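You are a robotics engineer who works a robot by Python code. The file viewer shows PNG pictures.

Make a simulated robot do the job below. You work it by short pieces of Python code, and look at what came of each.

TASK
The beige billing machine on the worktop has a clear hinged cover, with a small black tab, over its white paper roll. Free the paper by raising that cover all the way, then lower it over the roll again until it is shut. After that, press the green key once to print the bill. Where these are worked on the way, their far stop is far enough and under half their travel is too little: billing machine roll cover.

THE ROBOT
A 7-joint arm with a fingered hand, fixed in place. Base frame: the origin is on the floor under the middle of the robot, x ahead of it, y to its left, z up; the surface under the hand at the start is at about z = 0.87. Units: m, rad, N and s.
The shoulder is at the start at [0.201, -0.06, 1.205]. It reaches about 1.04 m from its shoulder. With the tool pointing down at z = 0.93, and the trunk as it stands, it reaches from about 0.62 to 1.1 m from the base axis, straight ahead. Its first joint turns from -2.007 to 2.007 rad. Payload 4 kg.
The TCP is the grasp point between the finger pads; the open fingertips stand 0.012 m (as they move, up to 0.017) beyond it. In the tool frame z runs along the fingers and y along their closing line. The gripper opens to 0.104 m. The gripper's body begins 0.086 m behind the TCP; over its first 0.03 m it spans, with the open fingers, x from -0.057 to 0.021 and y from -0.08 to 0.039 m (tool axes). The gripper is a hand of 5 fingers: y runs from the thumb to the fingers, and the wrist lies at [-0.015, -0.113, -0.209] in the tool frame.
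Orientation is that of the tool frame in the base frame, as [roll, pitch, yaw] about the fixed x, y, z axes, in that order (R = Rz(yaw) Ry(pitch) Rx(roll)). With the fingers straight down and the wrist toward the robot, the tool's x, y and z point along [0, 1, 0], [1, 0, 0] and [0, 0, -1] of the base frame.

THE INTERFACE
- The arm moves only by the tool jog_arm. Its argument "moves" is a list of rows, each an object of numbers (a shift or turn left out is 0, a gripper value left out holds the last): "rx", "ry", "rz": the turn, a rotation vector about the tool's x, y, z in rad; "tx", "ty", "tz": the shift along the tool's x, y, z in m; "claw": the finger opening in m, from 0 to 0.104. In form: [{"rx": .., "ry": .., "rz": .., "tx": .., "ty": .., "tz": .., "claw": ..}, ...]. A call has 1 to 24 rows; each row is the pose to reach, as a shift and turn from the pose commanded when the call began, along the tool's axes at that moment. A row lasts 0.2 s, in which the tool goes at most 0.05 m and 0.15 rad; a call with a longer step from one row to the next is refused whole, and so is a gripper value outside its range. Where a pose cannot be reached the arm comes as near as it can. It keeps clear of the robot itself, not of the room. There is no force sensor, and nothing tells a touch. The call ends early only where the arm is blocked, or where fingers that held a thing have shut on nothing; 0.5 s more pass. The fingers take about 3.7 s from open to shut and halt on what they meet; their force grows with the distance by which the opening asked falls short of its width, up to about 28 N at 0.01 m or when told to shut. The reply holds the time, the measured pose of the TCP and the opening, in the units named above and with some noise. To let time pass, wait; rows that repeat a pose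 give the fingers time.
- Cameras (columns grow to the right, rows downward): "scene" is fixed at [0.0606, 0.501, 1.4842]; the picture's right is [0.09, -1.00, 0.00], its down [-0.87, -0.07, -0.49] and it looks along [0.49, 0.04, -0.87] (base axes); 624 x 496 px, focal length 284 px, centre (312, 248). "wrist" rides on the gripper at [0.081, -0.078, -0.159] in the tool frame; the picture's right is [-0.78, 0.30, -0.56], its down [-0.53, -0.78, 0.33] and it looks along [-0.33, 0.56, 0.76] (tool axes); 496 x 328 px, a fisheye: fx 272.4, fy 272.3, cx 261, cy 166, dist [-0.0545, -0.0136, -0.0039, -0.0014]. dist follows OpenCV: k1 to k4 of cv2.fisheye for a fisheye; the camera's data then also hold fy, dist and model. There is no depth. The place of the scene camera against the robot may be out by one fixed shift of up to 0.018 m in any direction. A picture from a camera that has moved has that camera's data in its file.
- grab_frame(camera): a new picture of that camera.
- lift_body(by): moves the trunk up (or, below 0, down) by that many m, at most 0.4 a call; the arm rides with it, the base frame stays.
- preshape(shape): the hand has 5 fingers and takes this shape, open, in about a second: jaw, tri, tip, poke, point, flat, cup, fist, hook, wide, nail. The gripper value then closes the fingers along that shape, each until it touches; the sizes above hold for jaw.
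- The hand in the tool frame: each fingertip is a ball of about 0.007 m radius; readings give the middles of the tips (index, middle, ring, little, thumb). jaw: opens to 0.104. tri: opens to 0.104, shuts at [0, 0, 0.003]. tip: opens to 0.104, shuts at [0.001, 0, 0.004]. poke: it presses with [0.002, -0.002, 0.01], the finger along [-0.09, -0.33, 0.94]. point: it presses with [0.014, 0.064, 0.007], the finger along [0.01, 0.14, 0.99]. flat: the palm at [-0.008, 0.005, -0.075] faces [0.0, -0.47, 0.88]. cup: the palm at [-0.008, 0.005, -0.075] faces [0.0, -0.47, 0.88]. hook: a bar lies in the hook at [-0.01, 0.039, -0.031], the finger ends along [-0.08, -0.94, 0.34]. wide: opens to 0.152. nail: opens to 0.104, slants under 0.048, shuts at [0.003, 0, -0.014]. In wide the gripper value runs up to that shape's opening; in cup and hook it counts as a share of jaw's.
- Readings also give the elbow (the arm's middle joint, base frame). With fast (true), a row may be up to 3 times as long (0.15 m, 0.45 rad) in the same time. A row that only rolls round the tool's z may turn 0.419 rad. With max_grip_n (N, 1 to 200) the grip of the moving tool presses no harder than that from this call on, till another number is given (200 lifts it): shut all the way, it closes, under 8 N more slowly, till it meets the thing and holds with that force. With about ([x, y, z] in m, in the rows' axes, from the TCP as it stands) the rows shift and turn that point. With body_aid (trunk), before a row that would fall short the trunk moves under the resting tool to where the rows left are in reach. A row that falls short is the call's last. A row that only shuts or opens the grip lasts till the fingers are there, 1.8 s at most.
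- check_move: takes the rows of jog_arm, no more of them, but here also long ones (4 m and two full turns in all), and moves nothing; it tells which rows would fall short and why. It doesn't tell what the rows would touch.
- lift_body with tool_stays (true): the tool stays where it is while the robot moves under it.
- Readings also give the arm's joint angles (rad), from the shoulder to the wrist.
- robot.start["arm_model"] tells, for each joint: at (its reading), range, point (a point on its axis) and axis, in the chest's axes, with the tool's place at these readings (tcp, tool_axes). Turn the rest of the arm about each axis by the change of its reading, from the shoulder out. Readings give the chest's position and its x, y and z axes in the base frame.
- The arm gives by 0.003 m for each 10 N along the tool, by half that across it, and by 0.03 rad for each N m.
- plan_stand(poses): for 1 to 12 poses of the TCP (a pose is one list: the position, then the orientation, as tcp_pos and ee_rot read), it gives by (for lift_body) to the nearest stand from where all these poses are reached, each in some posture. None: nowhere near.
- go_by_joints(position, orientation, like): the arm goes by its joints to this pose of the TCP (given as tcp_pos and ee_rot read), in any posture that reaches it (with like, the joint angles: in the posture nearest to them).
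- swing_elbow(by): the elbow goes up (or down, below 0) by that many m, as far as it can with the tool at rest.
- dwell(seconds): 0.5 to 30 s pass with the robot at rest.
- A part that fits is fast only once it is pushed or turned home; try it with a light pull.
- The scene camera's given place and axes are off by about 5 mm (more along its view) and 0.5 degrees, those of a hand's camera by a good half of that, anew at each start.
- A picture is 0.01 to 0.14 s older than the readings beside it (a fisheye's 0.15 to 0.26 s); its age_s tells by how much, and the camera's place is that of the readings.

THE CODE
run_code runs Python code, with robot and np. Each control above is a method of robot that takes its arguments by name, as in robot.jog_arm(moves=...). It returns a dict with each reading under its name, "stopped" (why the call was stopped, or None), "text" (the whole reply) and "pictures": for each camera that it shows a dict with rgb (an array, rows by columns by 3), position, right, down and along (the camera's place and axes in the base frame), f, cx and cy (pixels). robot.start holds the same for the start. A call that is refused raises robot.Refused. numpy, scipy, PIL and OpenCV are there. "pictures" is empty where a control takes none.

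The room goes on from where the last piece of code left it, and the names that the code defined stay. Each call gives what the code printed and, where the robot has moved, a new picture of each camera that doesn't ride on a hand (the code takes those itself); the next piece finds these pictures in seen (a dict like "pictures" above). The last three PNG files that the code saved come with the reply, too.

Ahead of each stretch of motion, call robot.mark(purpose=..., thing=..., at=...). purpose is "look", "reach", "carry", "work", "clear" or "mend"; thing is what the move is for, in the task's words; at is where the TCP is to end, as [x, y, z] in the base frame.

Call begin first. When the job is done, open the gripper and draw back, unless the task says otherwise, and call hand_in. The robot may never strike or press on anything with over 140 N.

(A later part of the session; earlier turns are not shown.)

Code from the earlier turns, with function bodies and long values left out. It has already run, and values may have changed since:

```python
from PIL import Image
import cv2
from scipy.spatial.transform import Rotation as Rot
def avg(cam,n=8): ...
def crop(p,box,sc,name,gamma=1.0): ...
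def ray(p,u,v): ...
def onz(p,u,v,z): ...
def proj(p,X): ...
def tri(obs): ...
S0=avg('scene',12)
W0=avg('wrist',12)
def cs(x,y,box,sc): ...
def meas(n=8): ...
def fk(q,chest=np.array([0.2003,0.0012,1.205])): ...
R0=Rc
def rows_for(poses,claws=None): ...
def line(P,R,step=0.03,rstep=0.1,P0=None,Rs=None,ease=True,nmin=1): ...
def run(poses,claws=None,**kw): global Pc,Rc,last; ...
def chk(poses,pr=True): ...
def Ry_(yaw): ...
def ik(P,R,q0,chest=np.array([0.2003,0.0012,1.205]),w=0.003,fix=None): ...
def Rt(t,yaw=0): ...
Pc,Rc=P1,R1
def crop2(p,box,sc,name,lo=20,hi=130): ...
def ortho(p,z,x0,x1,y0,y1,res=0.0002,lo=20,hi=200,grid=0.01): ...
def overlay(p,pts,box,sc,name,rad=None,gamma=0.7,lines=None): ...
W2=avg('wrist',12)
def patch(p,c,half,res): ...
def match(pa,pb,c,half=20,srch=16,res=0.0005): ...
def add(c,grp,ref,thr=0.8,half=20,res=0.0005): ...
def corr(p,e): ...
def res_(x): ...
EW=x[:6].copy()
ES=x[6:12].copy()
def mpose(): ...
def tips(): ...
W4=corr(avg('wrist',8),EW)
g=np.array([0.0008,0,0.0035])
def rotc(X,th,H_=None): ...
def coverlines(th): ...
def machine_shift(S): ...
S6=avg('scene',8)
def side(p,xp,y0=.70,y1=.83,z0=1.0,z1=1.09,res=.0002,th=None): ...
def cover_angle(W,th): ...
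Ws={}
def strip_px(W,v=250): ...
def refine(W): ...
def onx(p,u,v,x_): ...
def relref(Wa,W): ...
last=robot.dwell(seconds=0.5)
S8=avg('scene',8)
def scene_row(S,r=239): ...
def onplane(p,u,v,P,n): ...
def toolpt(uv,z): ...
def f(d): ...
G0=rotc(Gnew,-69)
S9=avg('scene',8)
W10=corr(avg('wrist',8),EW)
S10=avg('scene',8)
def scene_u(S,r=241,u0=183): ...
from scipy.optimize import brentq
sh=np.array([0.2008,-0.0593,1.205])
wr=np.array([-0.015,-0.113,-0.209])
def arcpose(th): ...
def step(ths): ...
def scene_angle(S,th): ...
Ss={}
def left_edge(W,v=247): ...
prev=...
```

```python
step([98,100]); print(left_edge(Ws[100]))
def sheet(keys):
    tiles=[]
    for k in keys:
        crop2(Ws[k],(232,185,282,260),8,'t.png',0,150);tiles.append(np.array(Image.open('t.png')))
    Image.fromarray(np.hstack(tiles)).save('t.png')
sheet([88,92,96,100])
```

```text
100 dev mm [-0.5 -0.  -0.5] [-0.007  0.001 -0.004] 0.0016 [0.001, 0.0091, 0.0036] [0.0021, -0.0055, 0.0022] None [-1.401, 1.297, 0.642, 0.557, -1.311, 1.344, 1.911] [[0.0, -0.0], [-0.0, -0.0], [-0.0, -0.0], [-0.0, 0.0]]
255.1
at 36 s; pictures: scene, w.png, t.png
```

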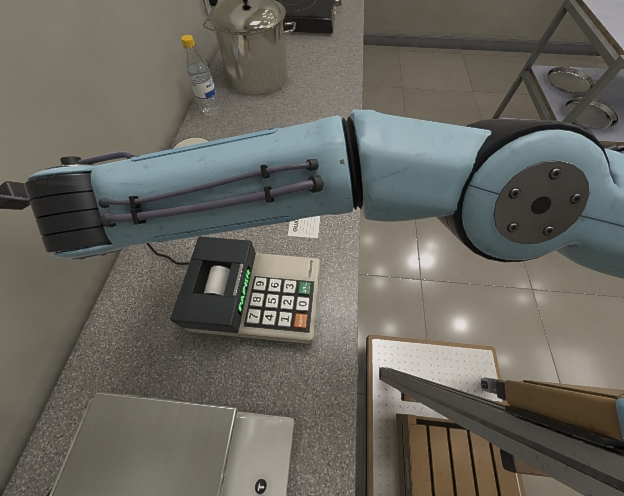

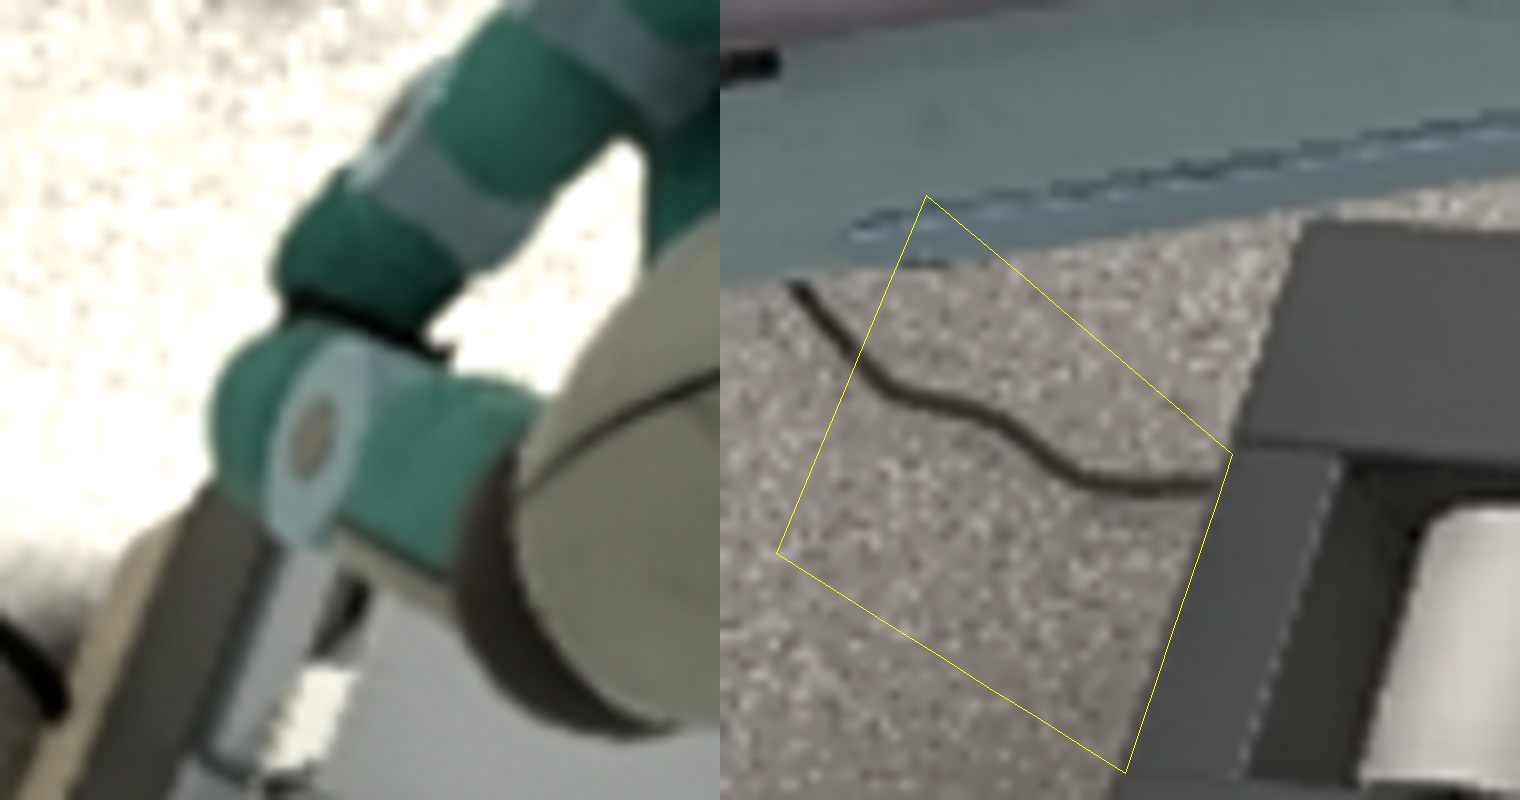

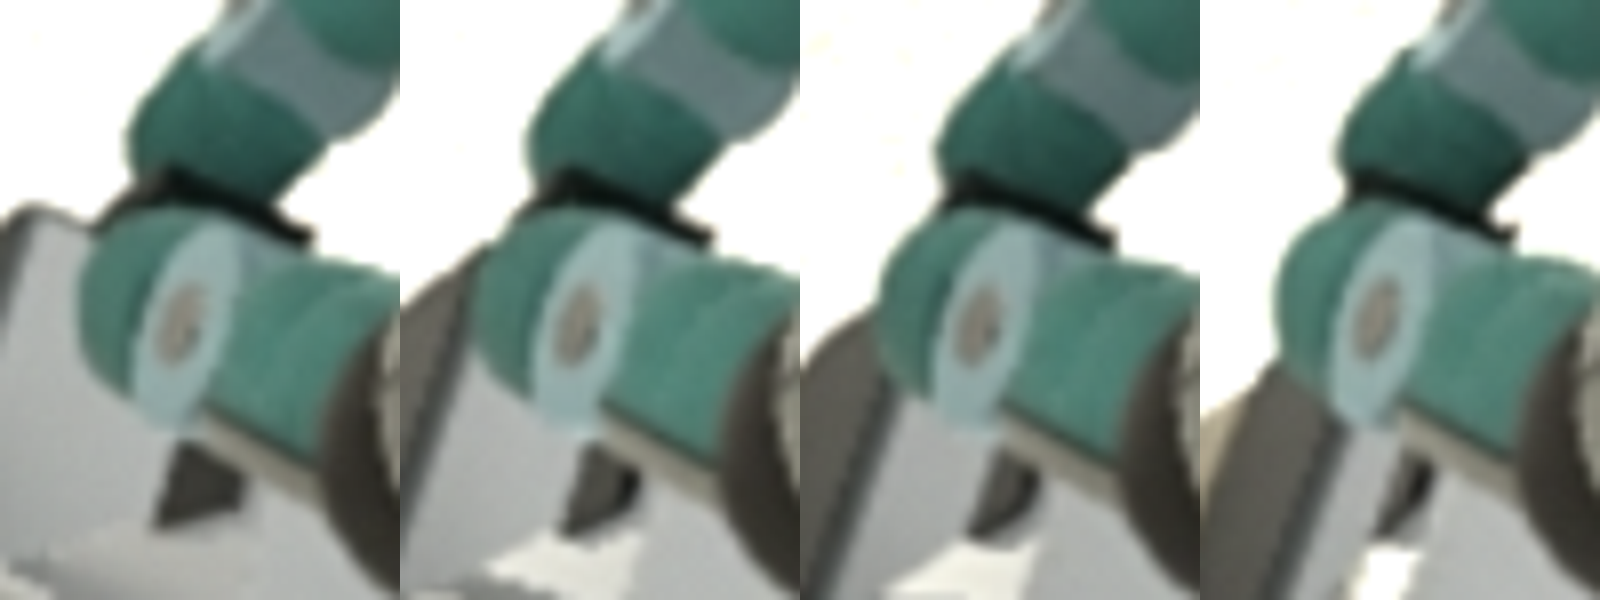

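```python
step([101.5,103]); print(left_edge(Ws[103]))
sheet([92,96,100,103])
```

```text
103 dev mm [-1.3 -0.6  0.2] [-0.007  0.004 -0.003] 0.0019 [0.001, 0.0091, 0.0036] [0.0021, -0.0055, 0.0022] None [-1.395, 1.293, 0.641, 0.572, -1.316, 1.316, 1.916] [[0.0, -0.0], [-0.0, -0.0], [-0.0, -0.0], [-0.0, 0.0]]
256.4
at 37 s; pictures: scene, w.png, t.png
```

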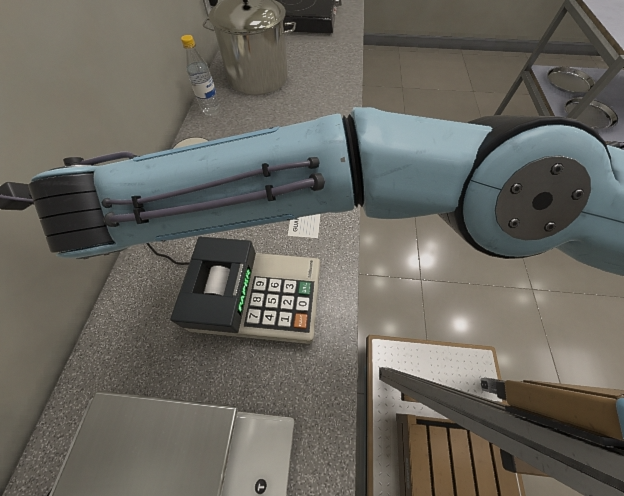

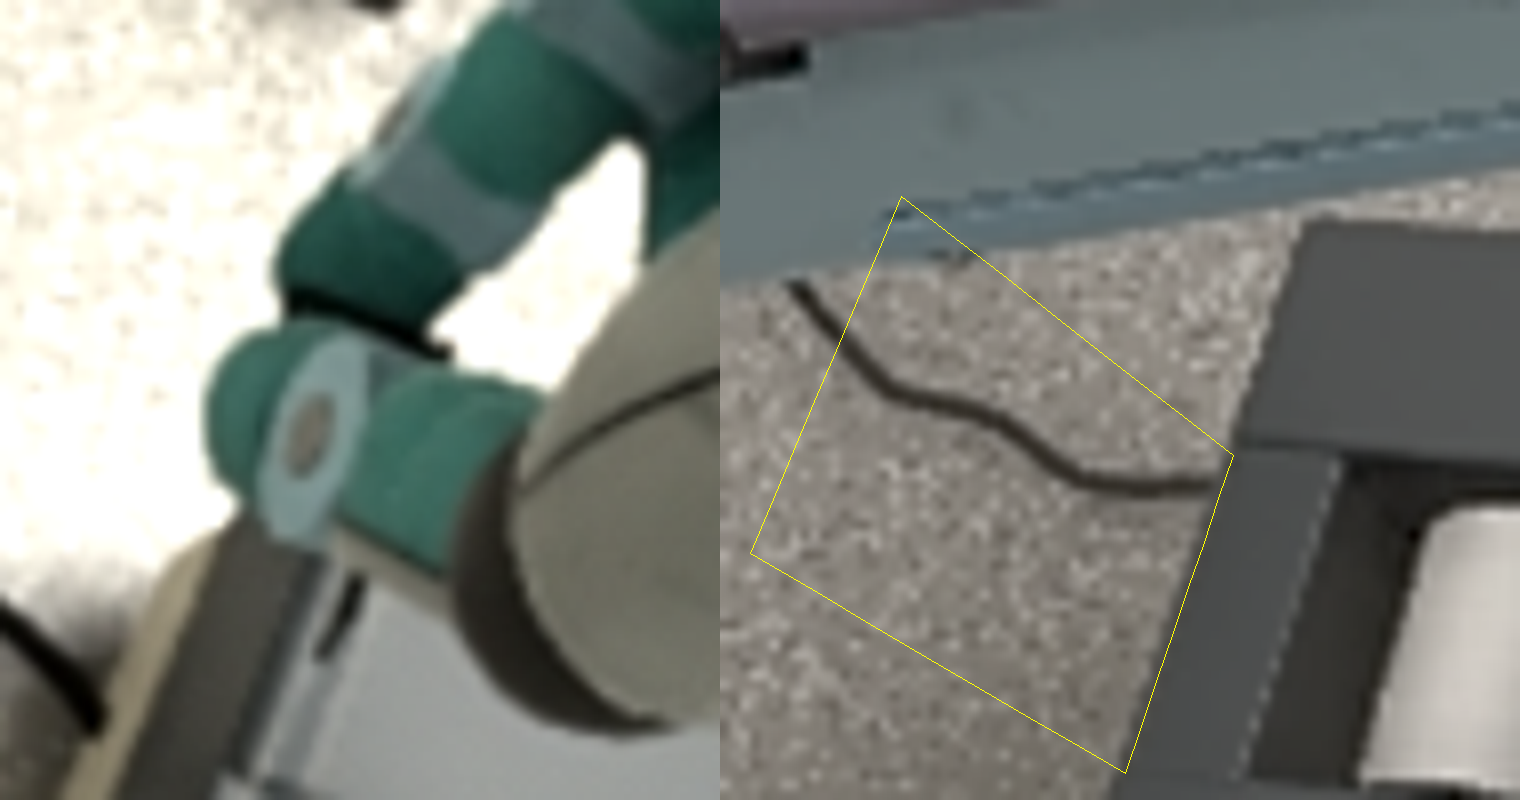

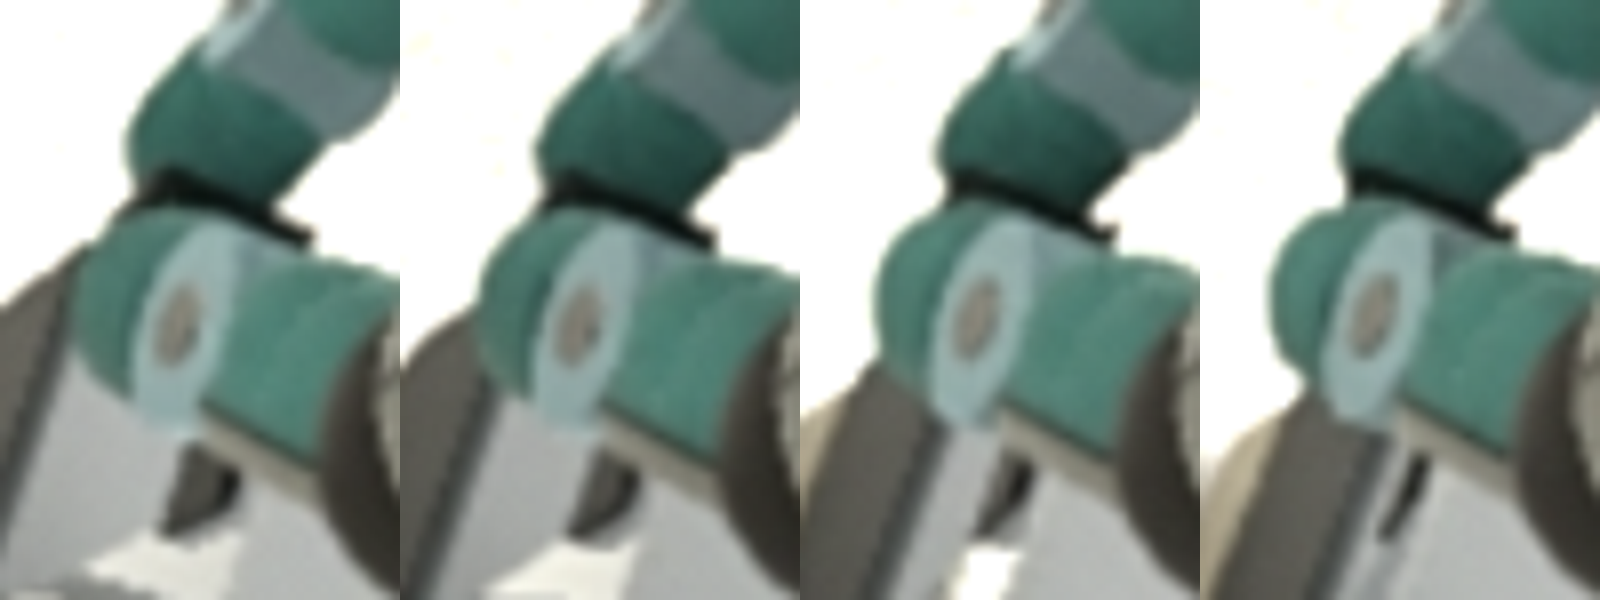

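```python
def arcpose(th):
    yaw=np.interp(th,[0,69,80,100,110,120],[0,-5,-5,2,5,10]); t=20-0.13*th if th<69 else np.interp(th,[69,85],[11.03,8])
    D=np.interp(th,[103,110],[.790,.796])
    G=rotc(G0,th); dist=lambda t:np.linalg.norm(G+Rt(t,yaw).apply(wr-g)-sh)-D
    if dist(t)>0: t=brentq(dist,t,50)
    R=Rt(t,yaw); return (G-R.apply(g),R)
chk([arcpose(t) for t in (104.5,106,109,112,115,118,121)])
step([104.5,106]); print(left_edge(Ws[106]))
sheet([96,100,103,106])
```

```text
every row is in reach
106 dev mm [ 0.4 -0.1  0.1] [-0.003  0.005 -0.005] 0.0022 [0.0025, 0.0085, 0.004] [0.003, -0.0047, 0.0016] None [-1.401, 1.307, 0.642, 0.541, -1.314, 1.307, 1.888] [[0.0, -0.0], [-0.0, -0.0], [-0.0, -0.0], [-0.0, 0.0]]
243.0
at 37 s; pictures: scene, w.png, t.png
```

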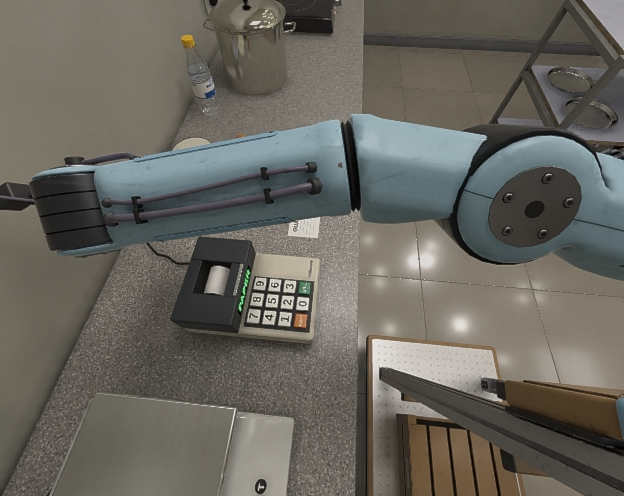

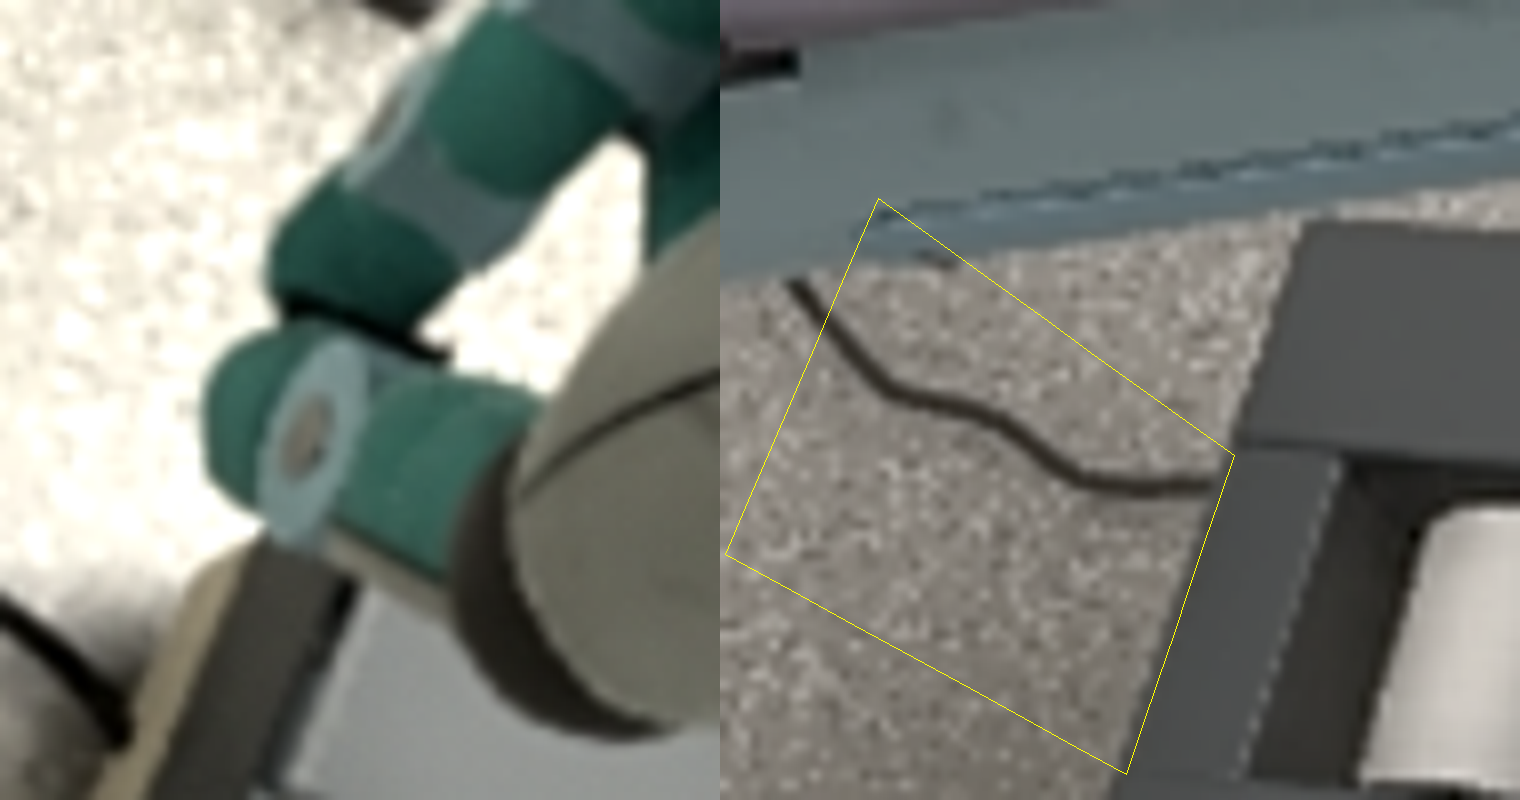

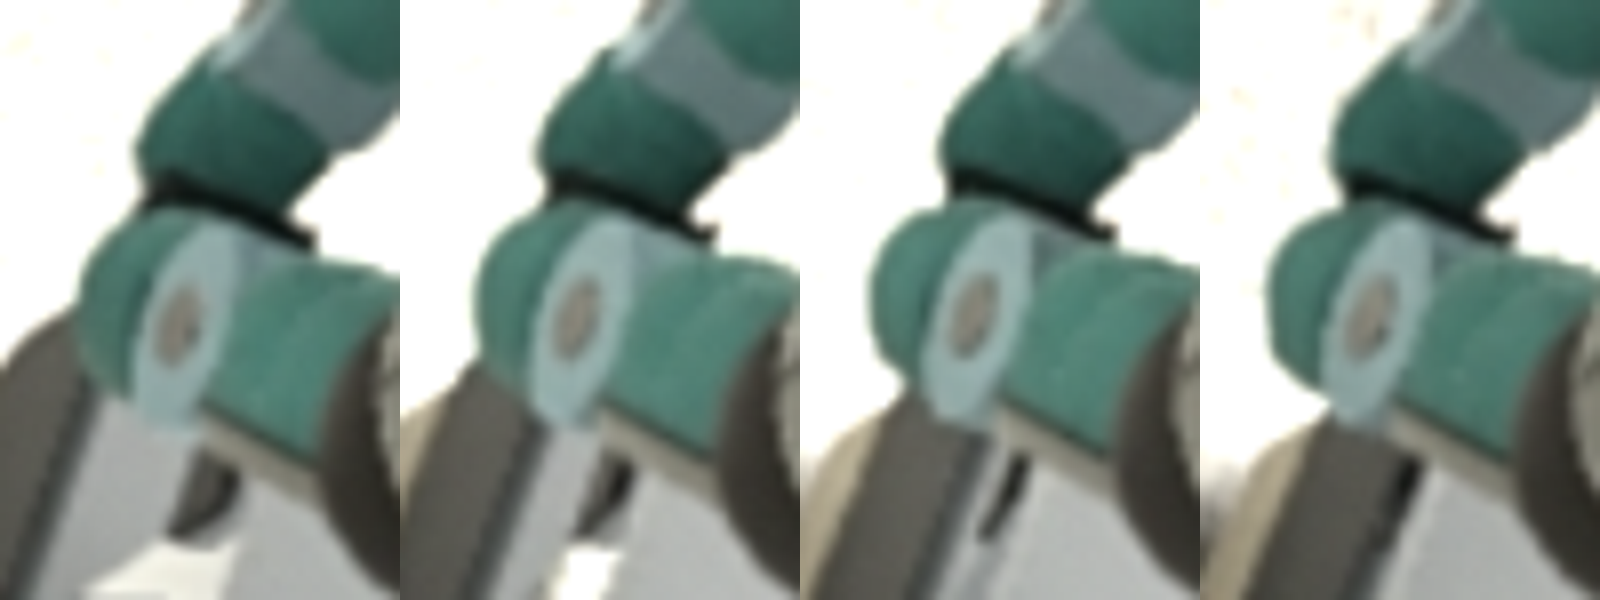

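```python
step([107.5,109])
sheet([100,103,106,109])
```

```text
109 dev mm [-0.7 -0.8  0.7] [-0.006  0.004 -0.002] 0.0026 [0.0025, 0.0085, 0.004] [0.003, -0.0047, 0.0016] None [-1.415, 1.332, 0.644, 0.487, -1.311, 1.307, 1.845] [[0.0, -0.0], [-0.0, -0.0], [-0.0, -0.0], [-0.0, 0.0]]
at 38 s; pictures: scene, w.png, t.png
```

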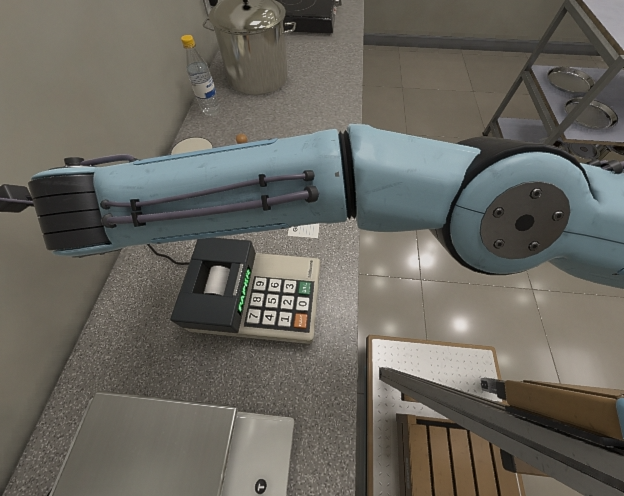

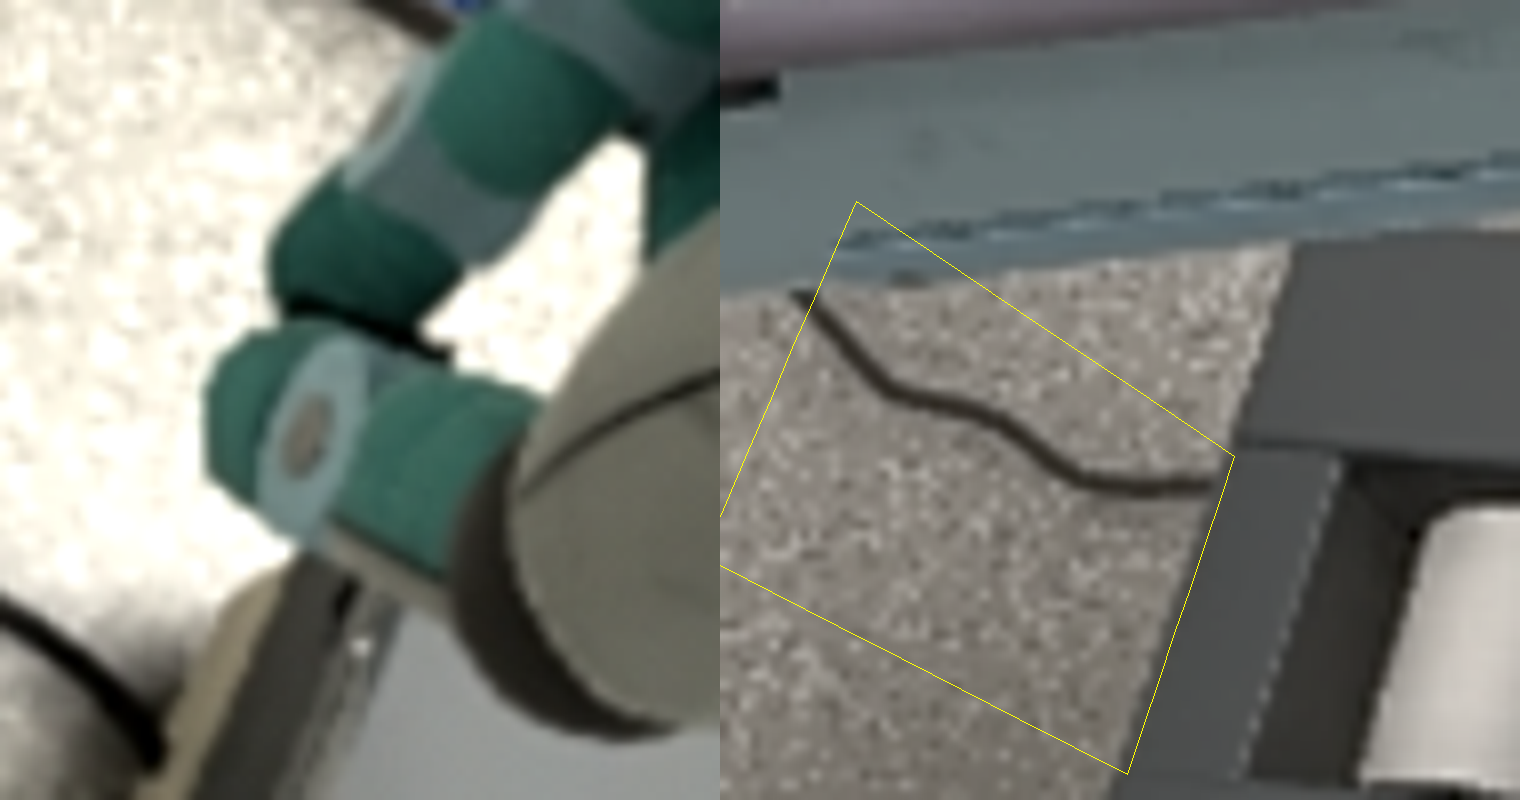

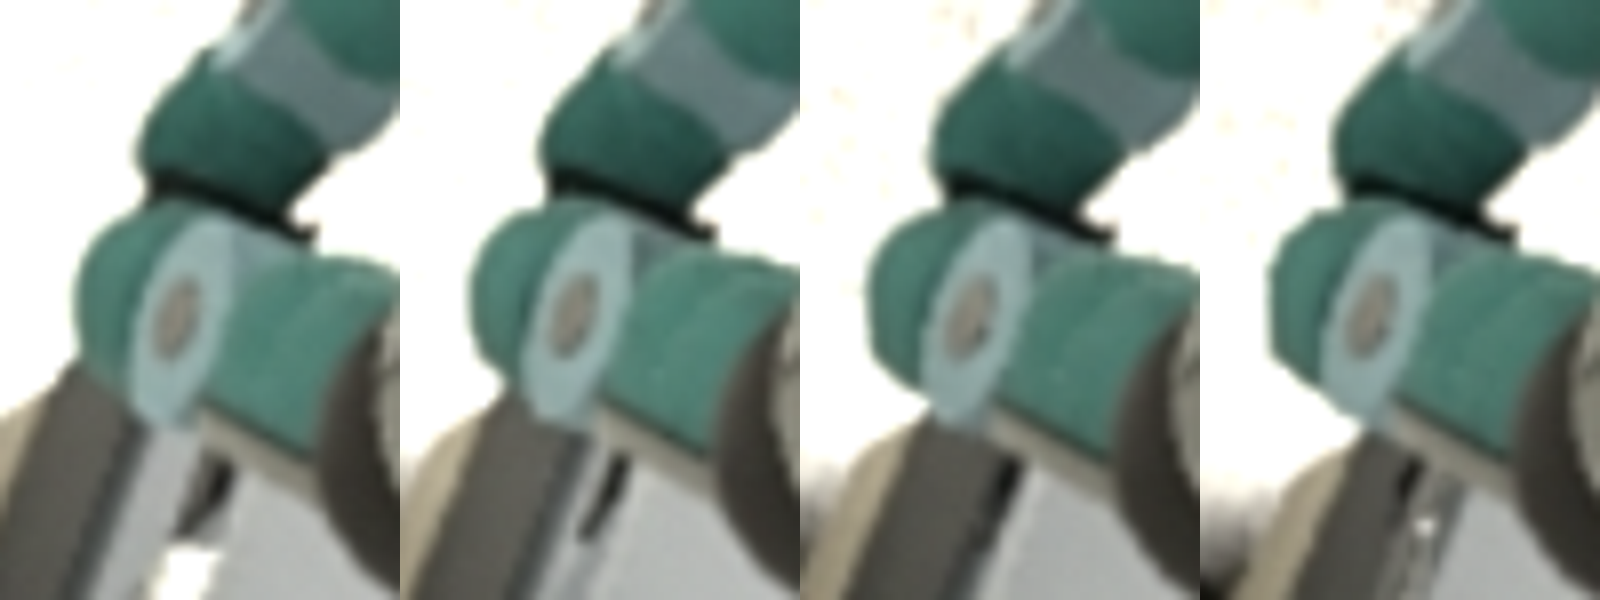

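```python
step([110.5,112])
sheet([103,106,109,112])
```

```text
112 dev mm [ 1.8 -1.5  2. ] [-0.001 -0.001 -0.007] 0.0028 [0.0025, 0.0085, 0.004] [-0.0002, -0.0052, 0.0024] None [-1.415, 1.335, 0.641, 0.482, -1.316, 1.288, 1.833] [[0.1, -0.0], [-0.0, -0.0], [-0.0, -0.0], [0.0, 0.0]]
at 39 s; pictures: scene, w.png, t.png
```

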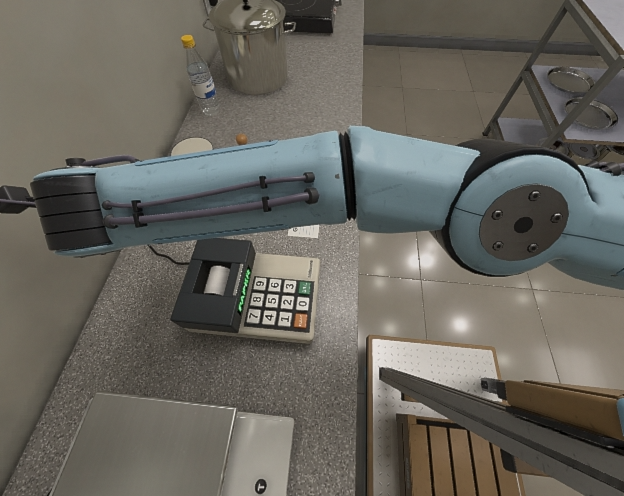

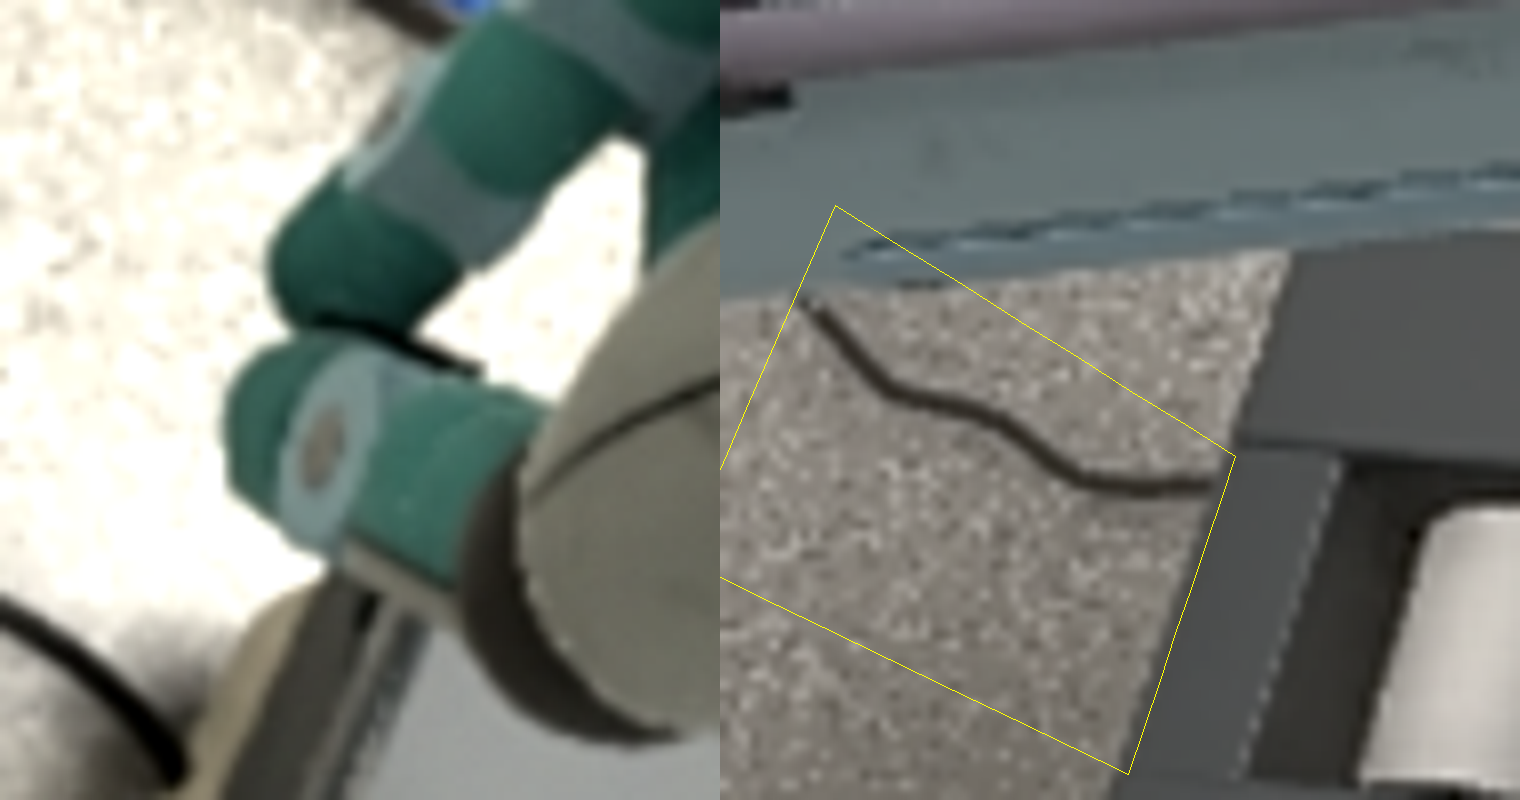

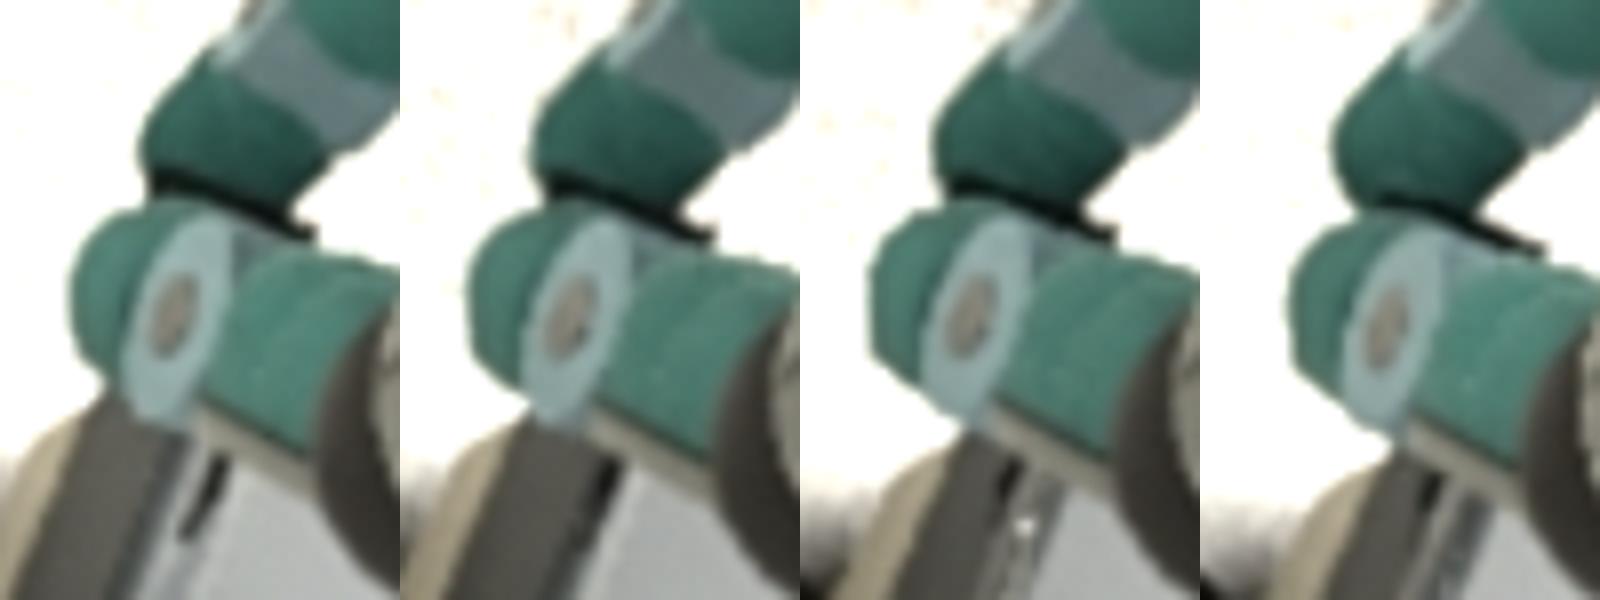

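```python
robot.mark(purpose='work',thing='billing machine roll cover (lower it shut)',at=arcpose(0)[0].tolist())
step([110,107,103,98,92,86,79,72,65,58,51,44,37,30,24,19,15,12])
crop2(Ws[12],(130,150,320,328),5,'t.png',10,170)
```

```text
12 dev mm [ 1.1  0.1 -0.2] [-0.003 -0.001  0.   ] 0.003 [0.001, 0.0088, 0.0042] [0.0001, -0.006, 0.0019] None [-1.204, 1.03, 0.606, 1.403, -1.477, 1.114, 2.562] [[0.0, -0.0], [-0.0, -0.0], [-0.0, -0.1], [0.0, -0.0]]
at 43 s; pictures: scene, w.png, t.png
```

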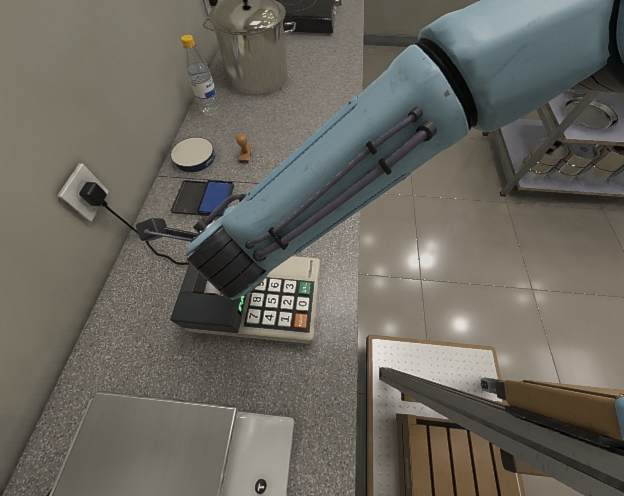

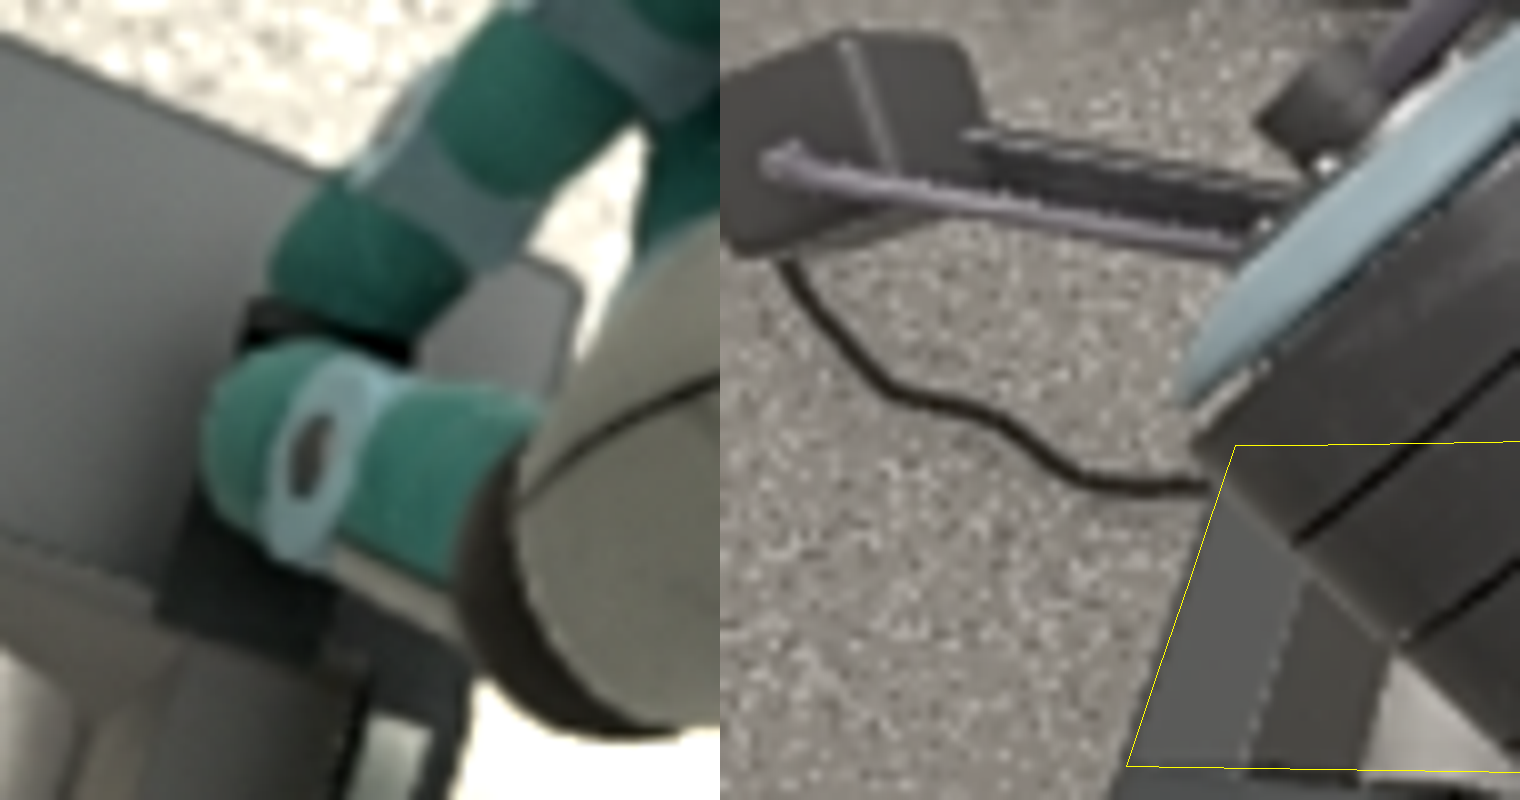

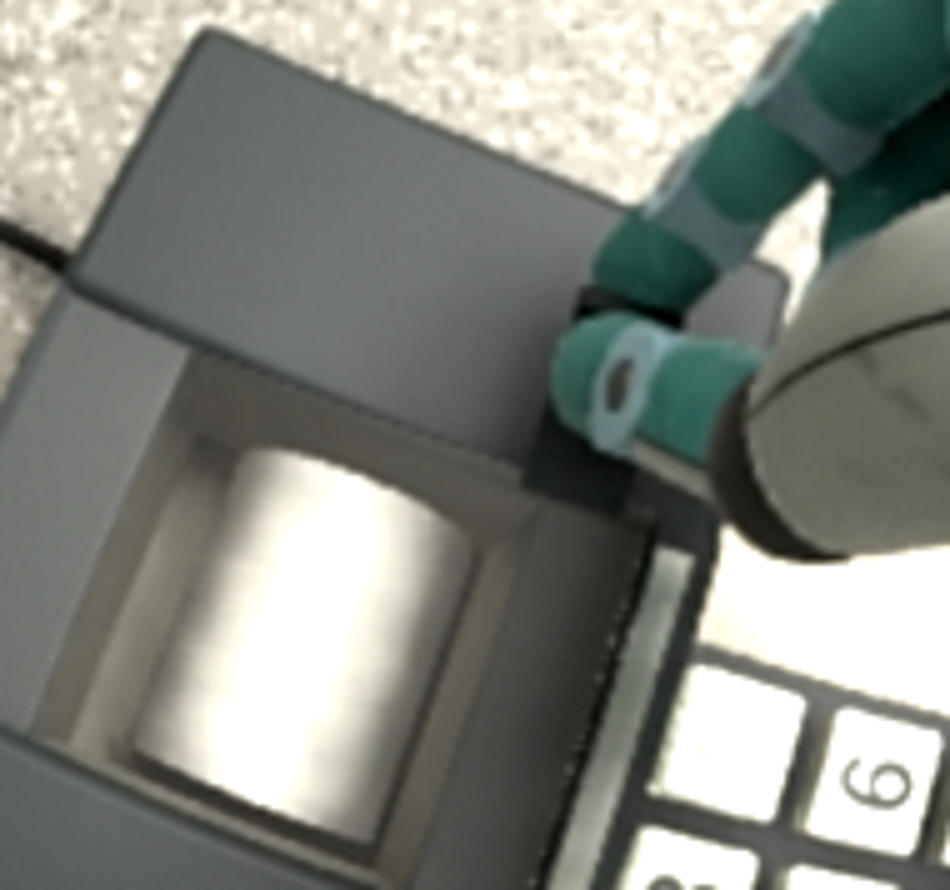

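```python
step([9,6,3,1,-0.3,-1]);print(last['text'],Pc)
a=ortho(Ws[-1],0.969,0.22,0.36,0.64,0.78);b=ortho(W4,0.969,0.22,0.36,0.64,0.78)
Image.fromarray(np.hstack([a,b])).save('t.png')
```

```text
-1 dev mm [1.2 0.7 3.1] [0.002 0.002 0.002] 0.0036 [0.001, 0.0088, 0.0042] [0.0007, -0.0048, 0.0025] None [-1.204, 1.035, 0.585, 1.447, -1.529, 1.065, 2.637] [[0.0, -0.0], [-0.0, -0.0], [-0.0, -0.1], [0.0, -0.0]]
time_s: 44.6
tcp_pos: [0.3244, 0.6791, 0.9813]
ee_rot: [-3.139, -0.353, 1.572]
width: 0.0036
shape: tip
fingertips: [[0.001, 0.0088, 0.0042], [-0.0078, -0.0029, -0.0573], [-0.0254, -0.0032, -0.0649], [-0.0366, -0.0043, -0.0696], [0.0007, -0.0048, 0.0025]]
joint angles: [-1.204, 1.035, 0.585, 1.447, -1.529, 1.065, 2.637]
elbow: [0.3173, 0.3054, 1.3939]
joints allow a turn about the tool's z of: [1.571, -1.396]
trunk travel left (down, up): [-0.74, 0.17]
chest position: [0.2005, 0.0013, 1.2052]
chest axes: [[1.0, 0.0, -0.0005], [0.0, 1.0, -0.0008], [0.0005, 0.0008, 1.0]] [0.3232 0.6784 0.9782]
at 45 s; pictures: scene, w.png, t.png
```

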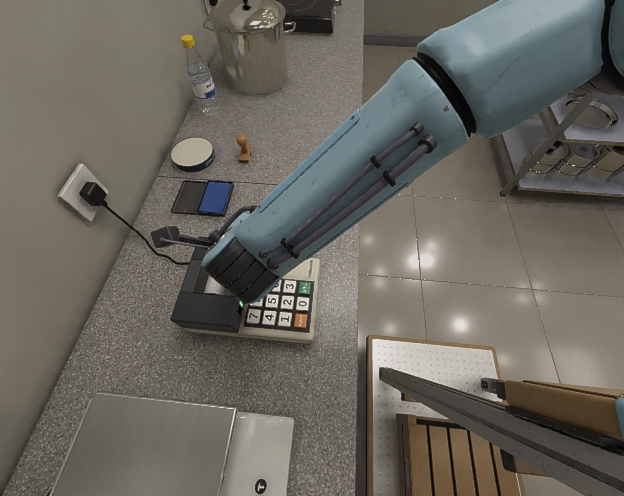

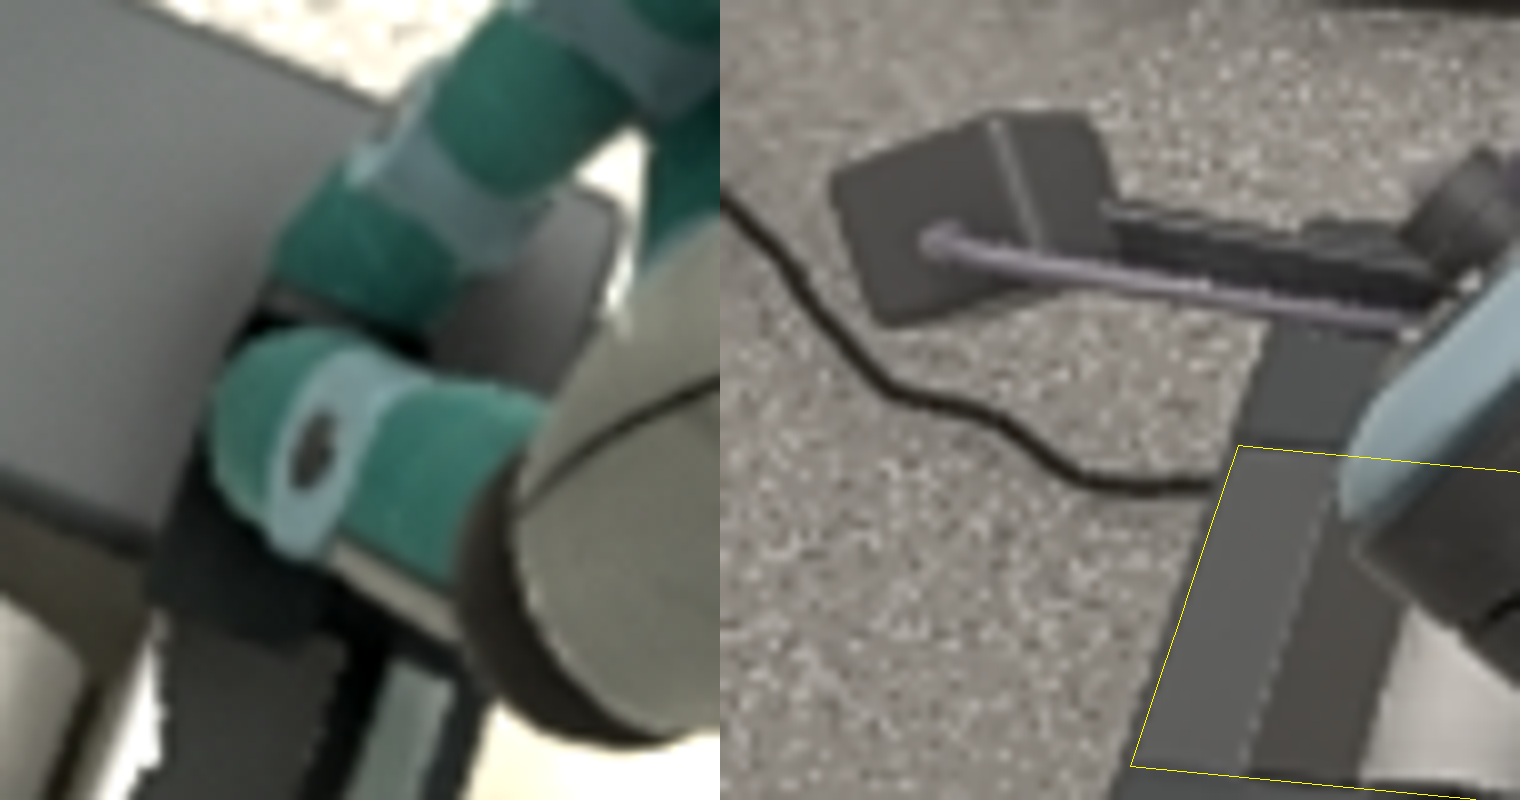

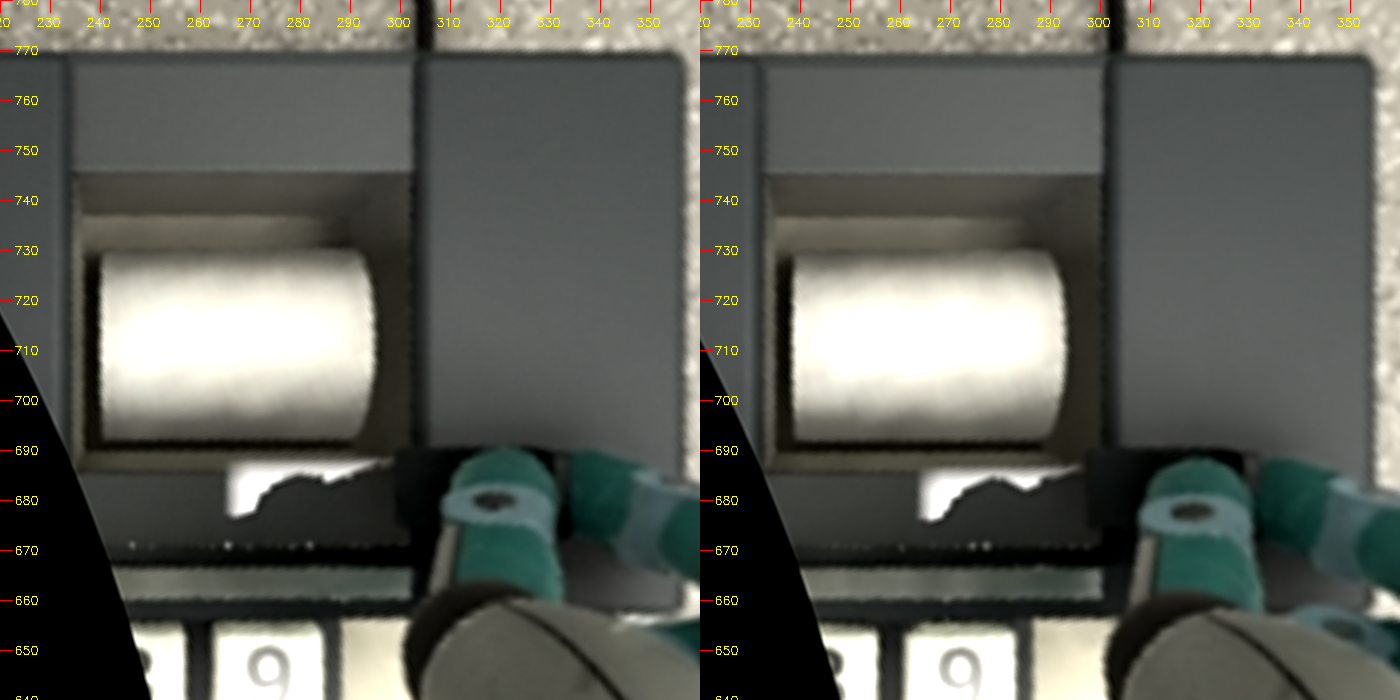

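```python
ims=[ortho(V,0.927,0.225,0.325,0.505,0.605,lo=0,hi=255) for V in (corr(W0,EW),corr(W2,EW),corr(S0,ES))]
Image.fromarray(np.hstack(ims)).save('t.png')
Rk=R0*Rot.from_euler('x',-10,degrees=True)
print(Rk.apply([-0.09,-0.33,0.94]),Rk.apply(wr))
Rk=Rot.from_euler('x',5,degrees=True)*Rk;print(Rk.apply([-0.09,-0.33,0.94]),Rk.apply(wr))
pk=np.array([0.002,-0.002,0.01]);K=np.array([.277,.538,.925])
for yaw in (0,15,30):
    R=Rot.from_euler('z',yaw,degrees=True)*Rk
    chk([([.323,.668,1.012],Rc),(K+[0,0,.06]-R.apply(pk),R),(K+[0,0,-.008]-R.apply(pk),R)])
```

```text
[-0.1618 -0.09   -0.983 ] [-0.1476 -0.015   0.1862]
[-0.1618 -0.004  -0.9871] [-0.1476 -0.0312  0.1842]
every row is in reach
every row is in reach
every row is in reach
at 45 s; pictures: scene, t.png
```

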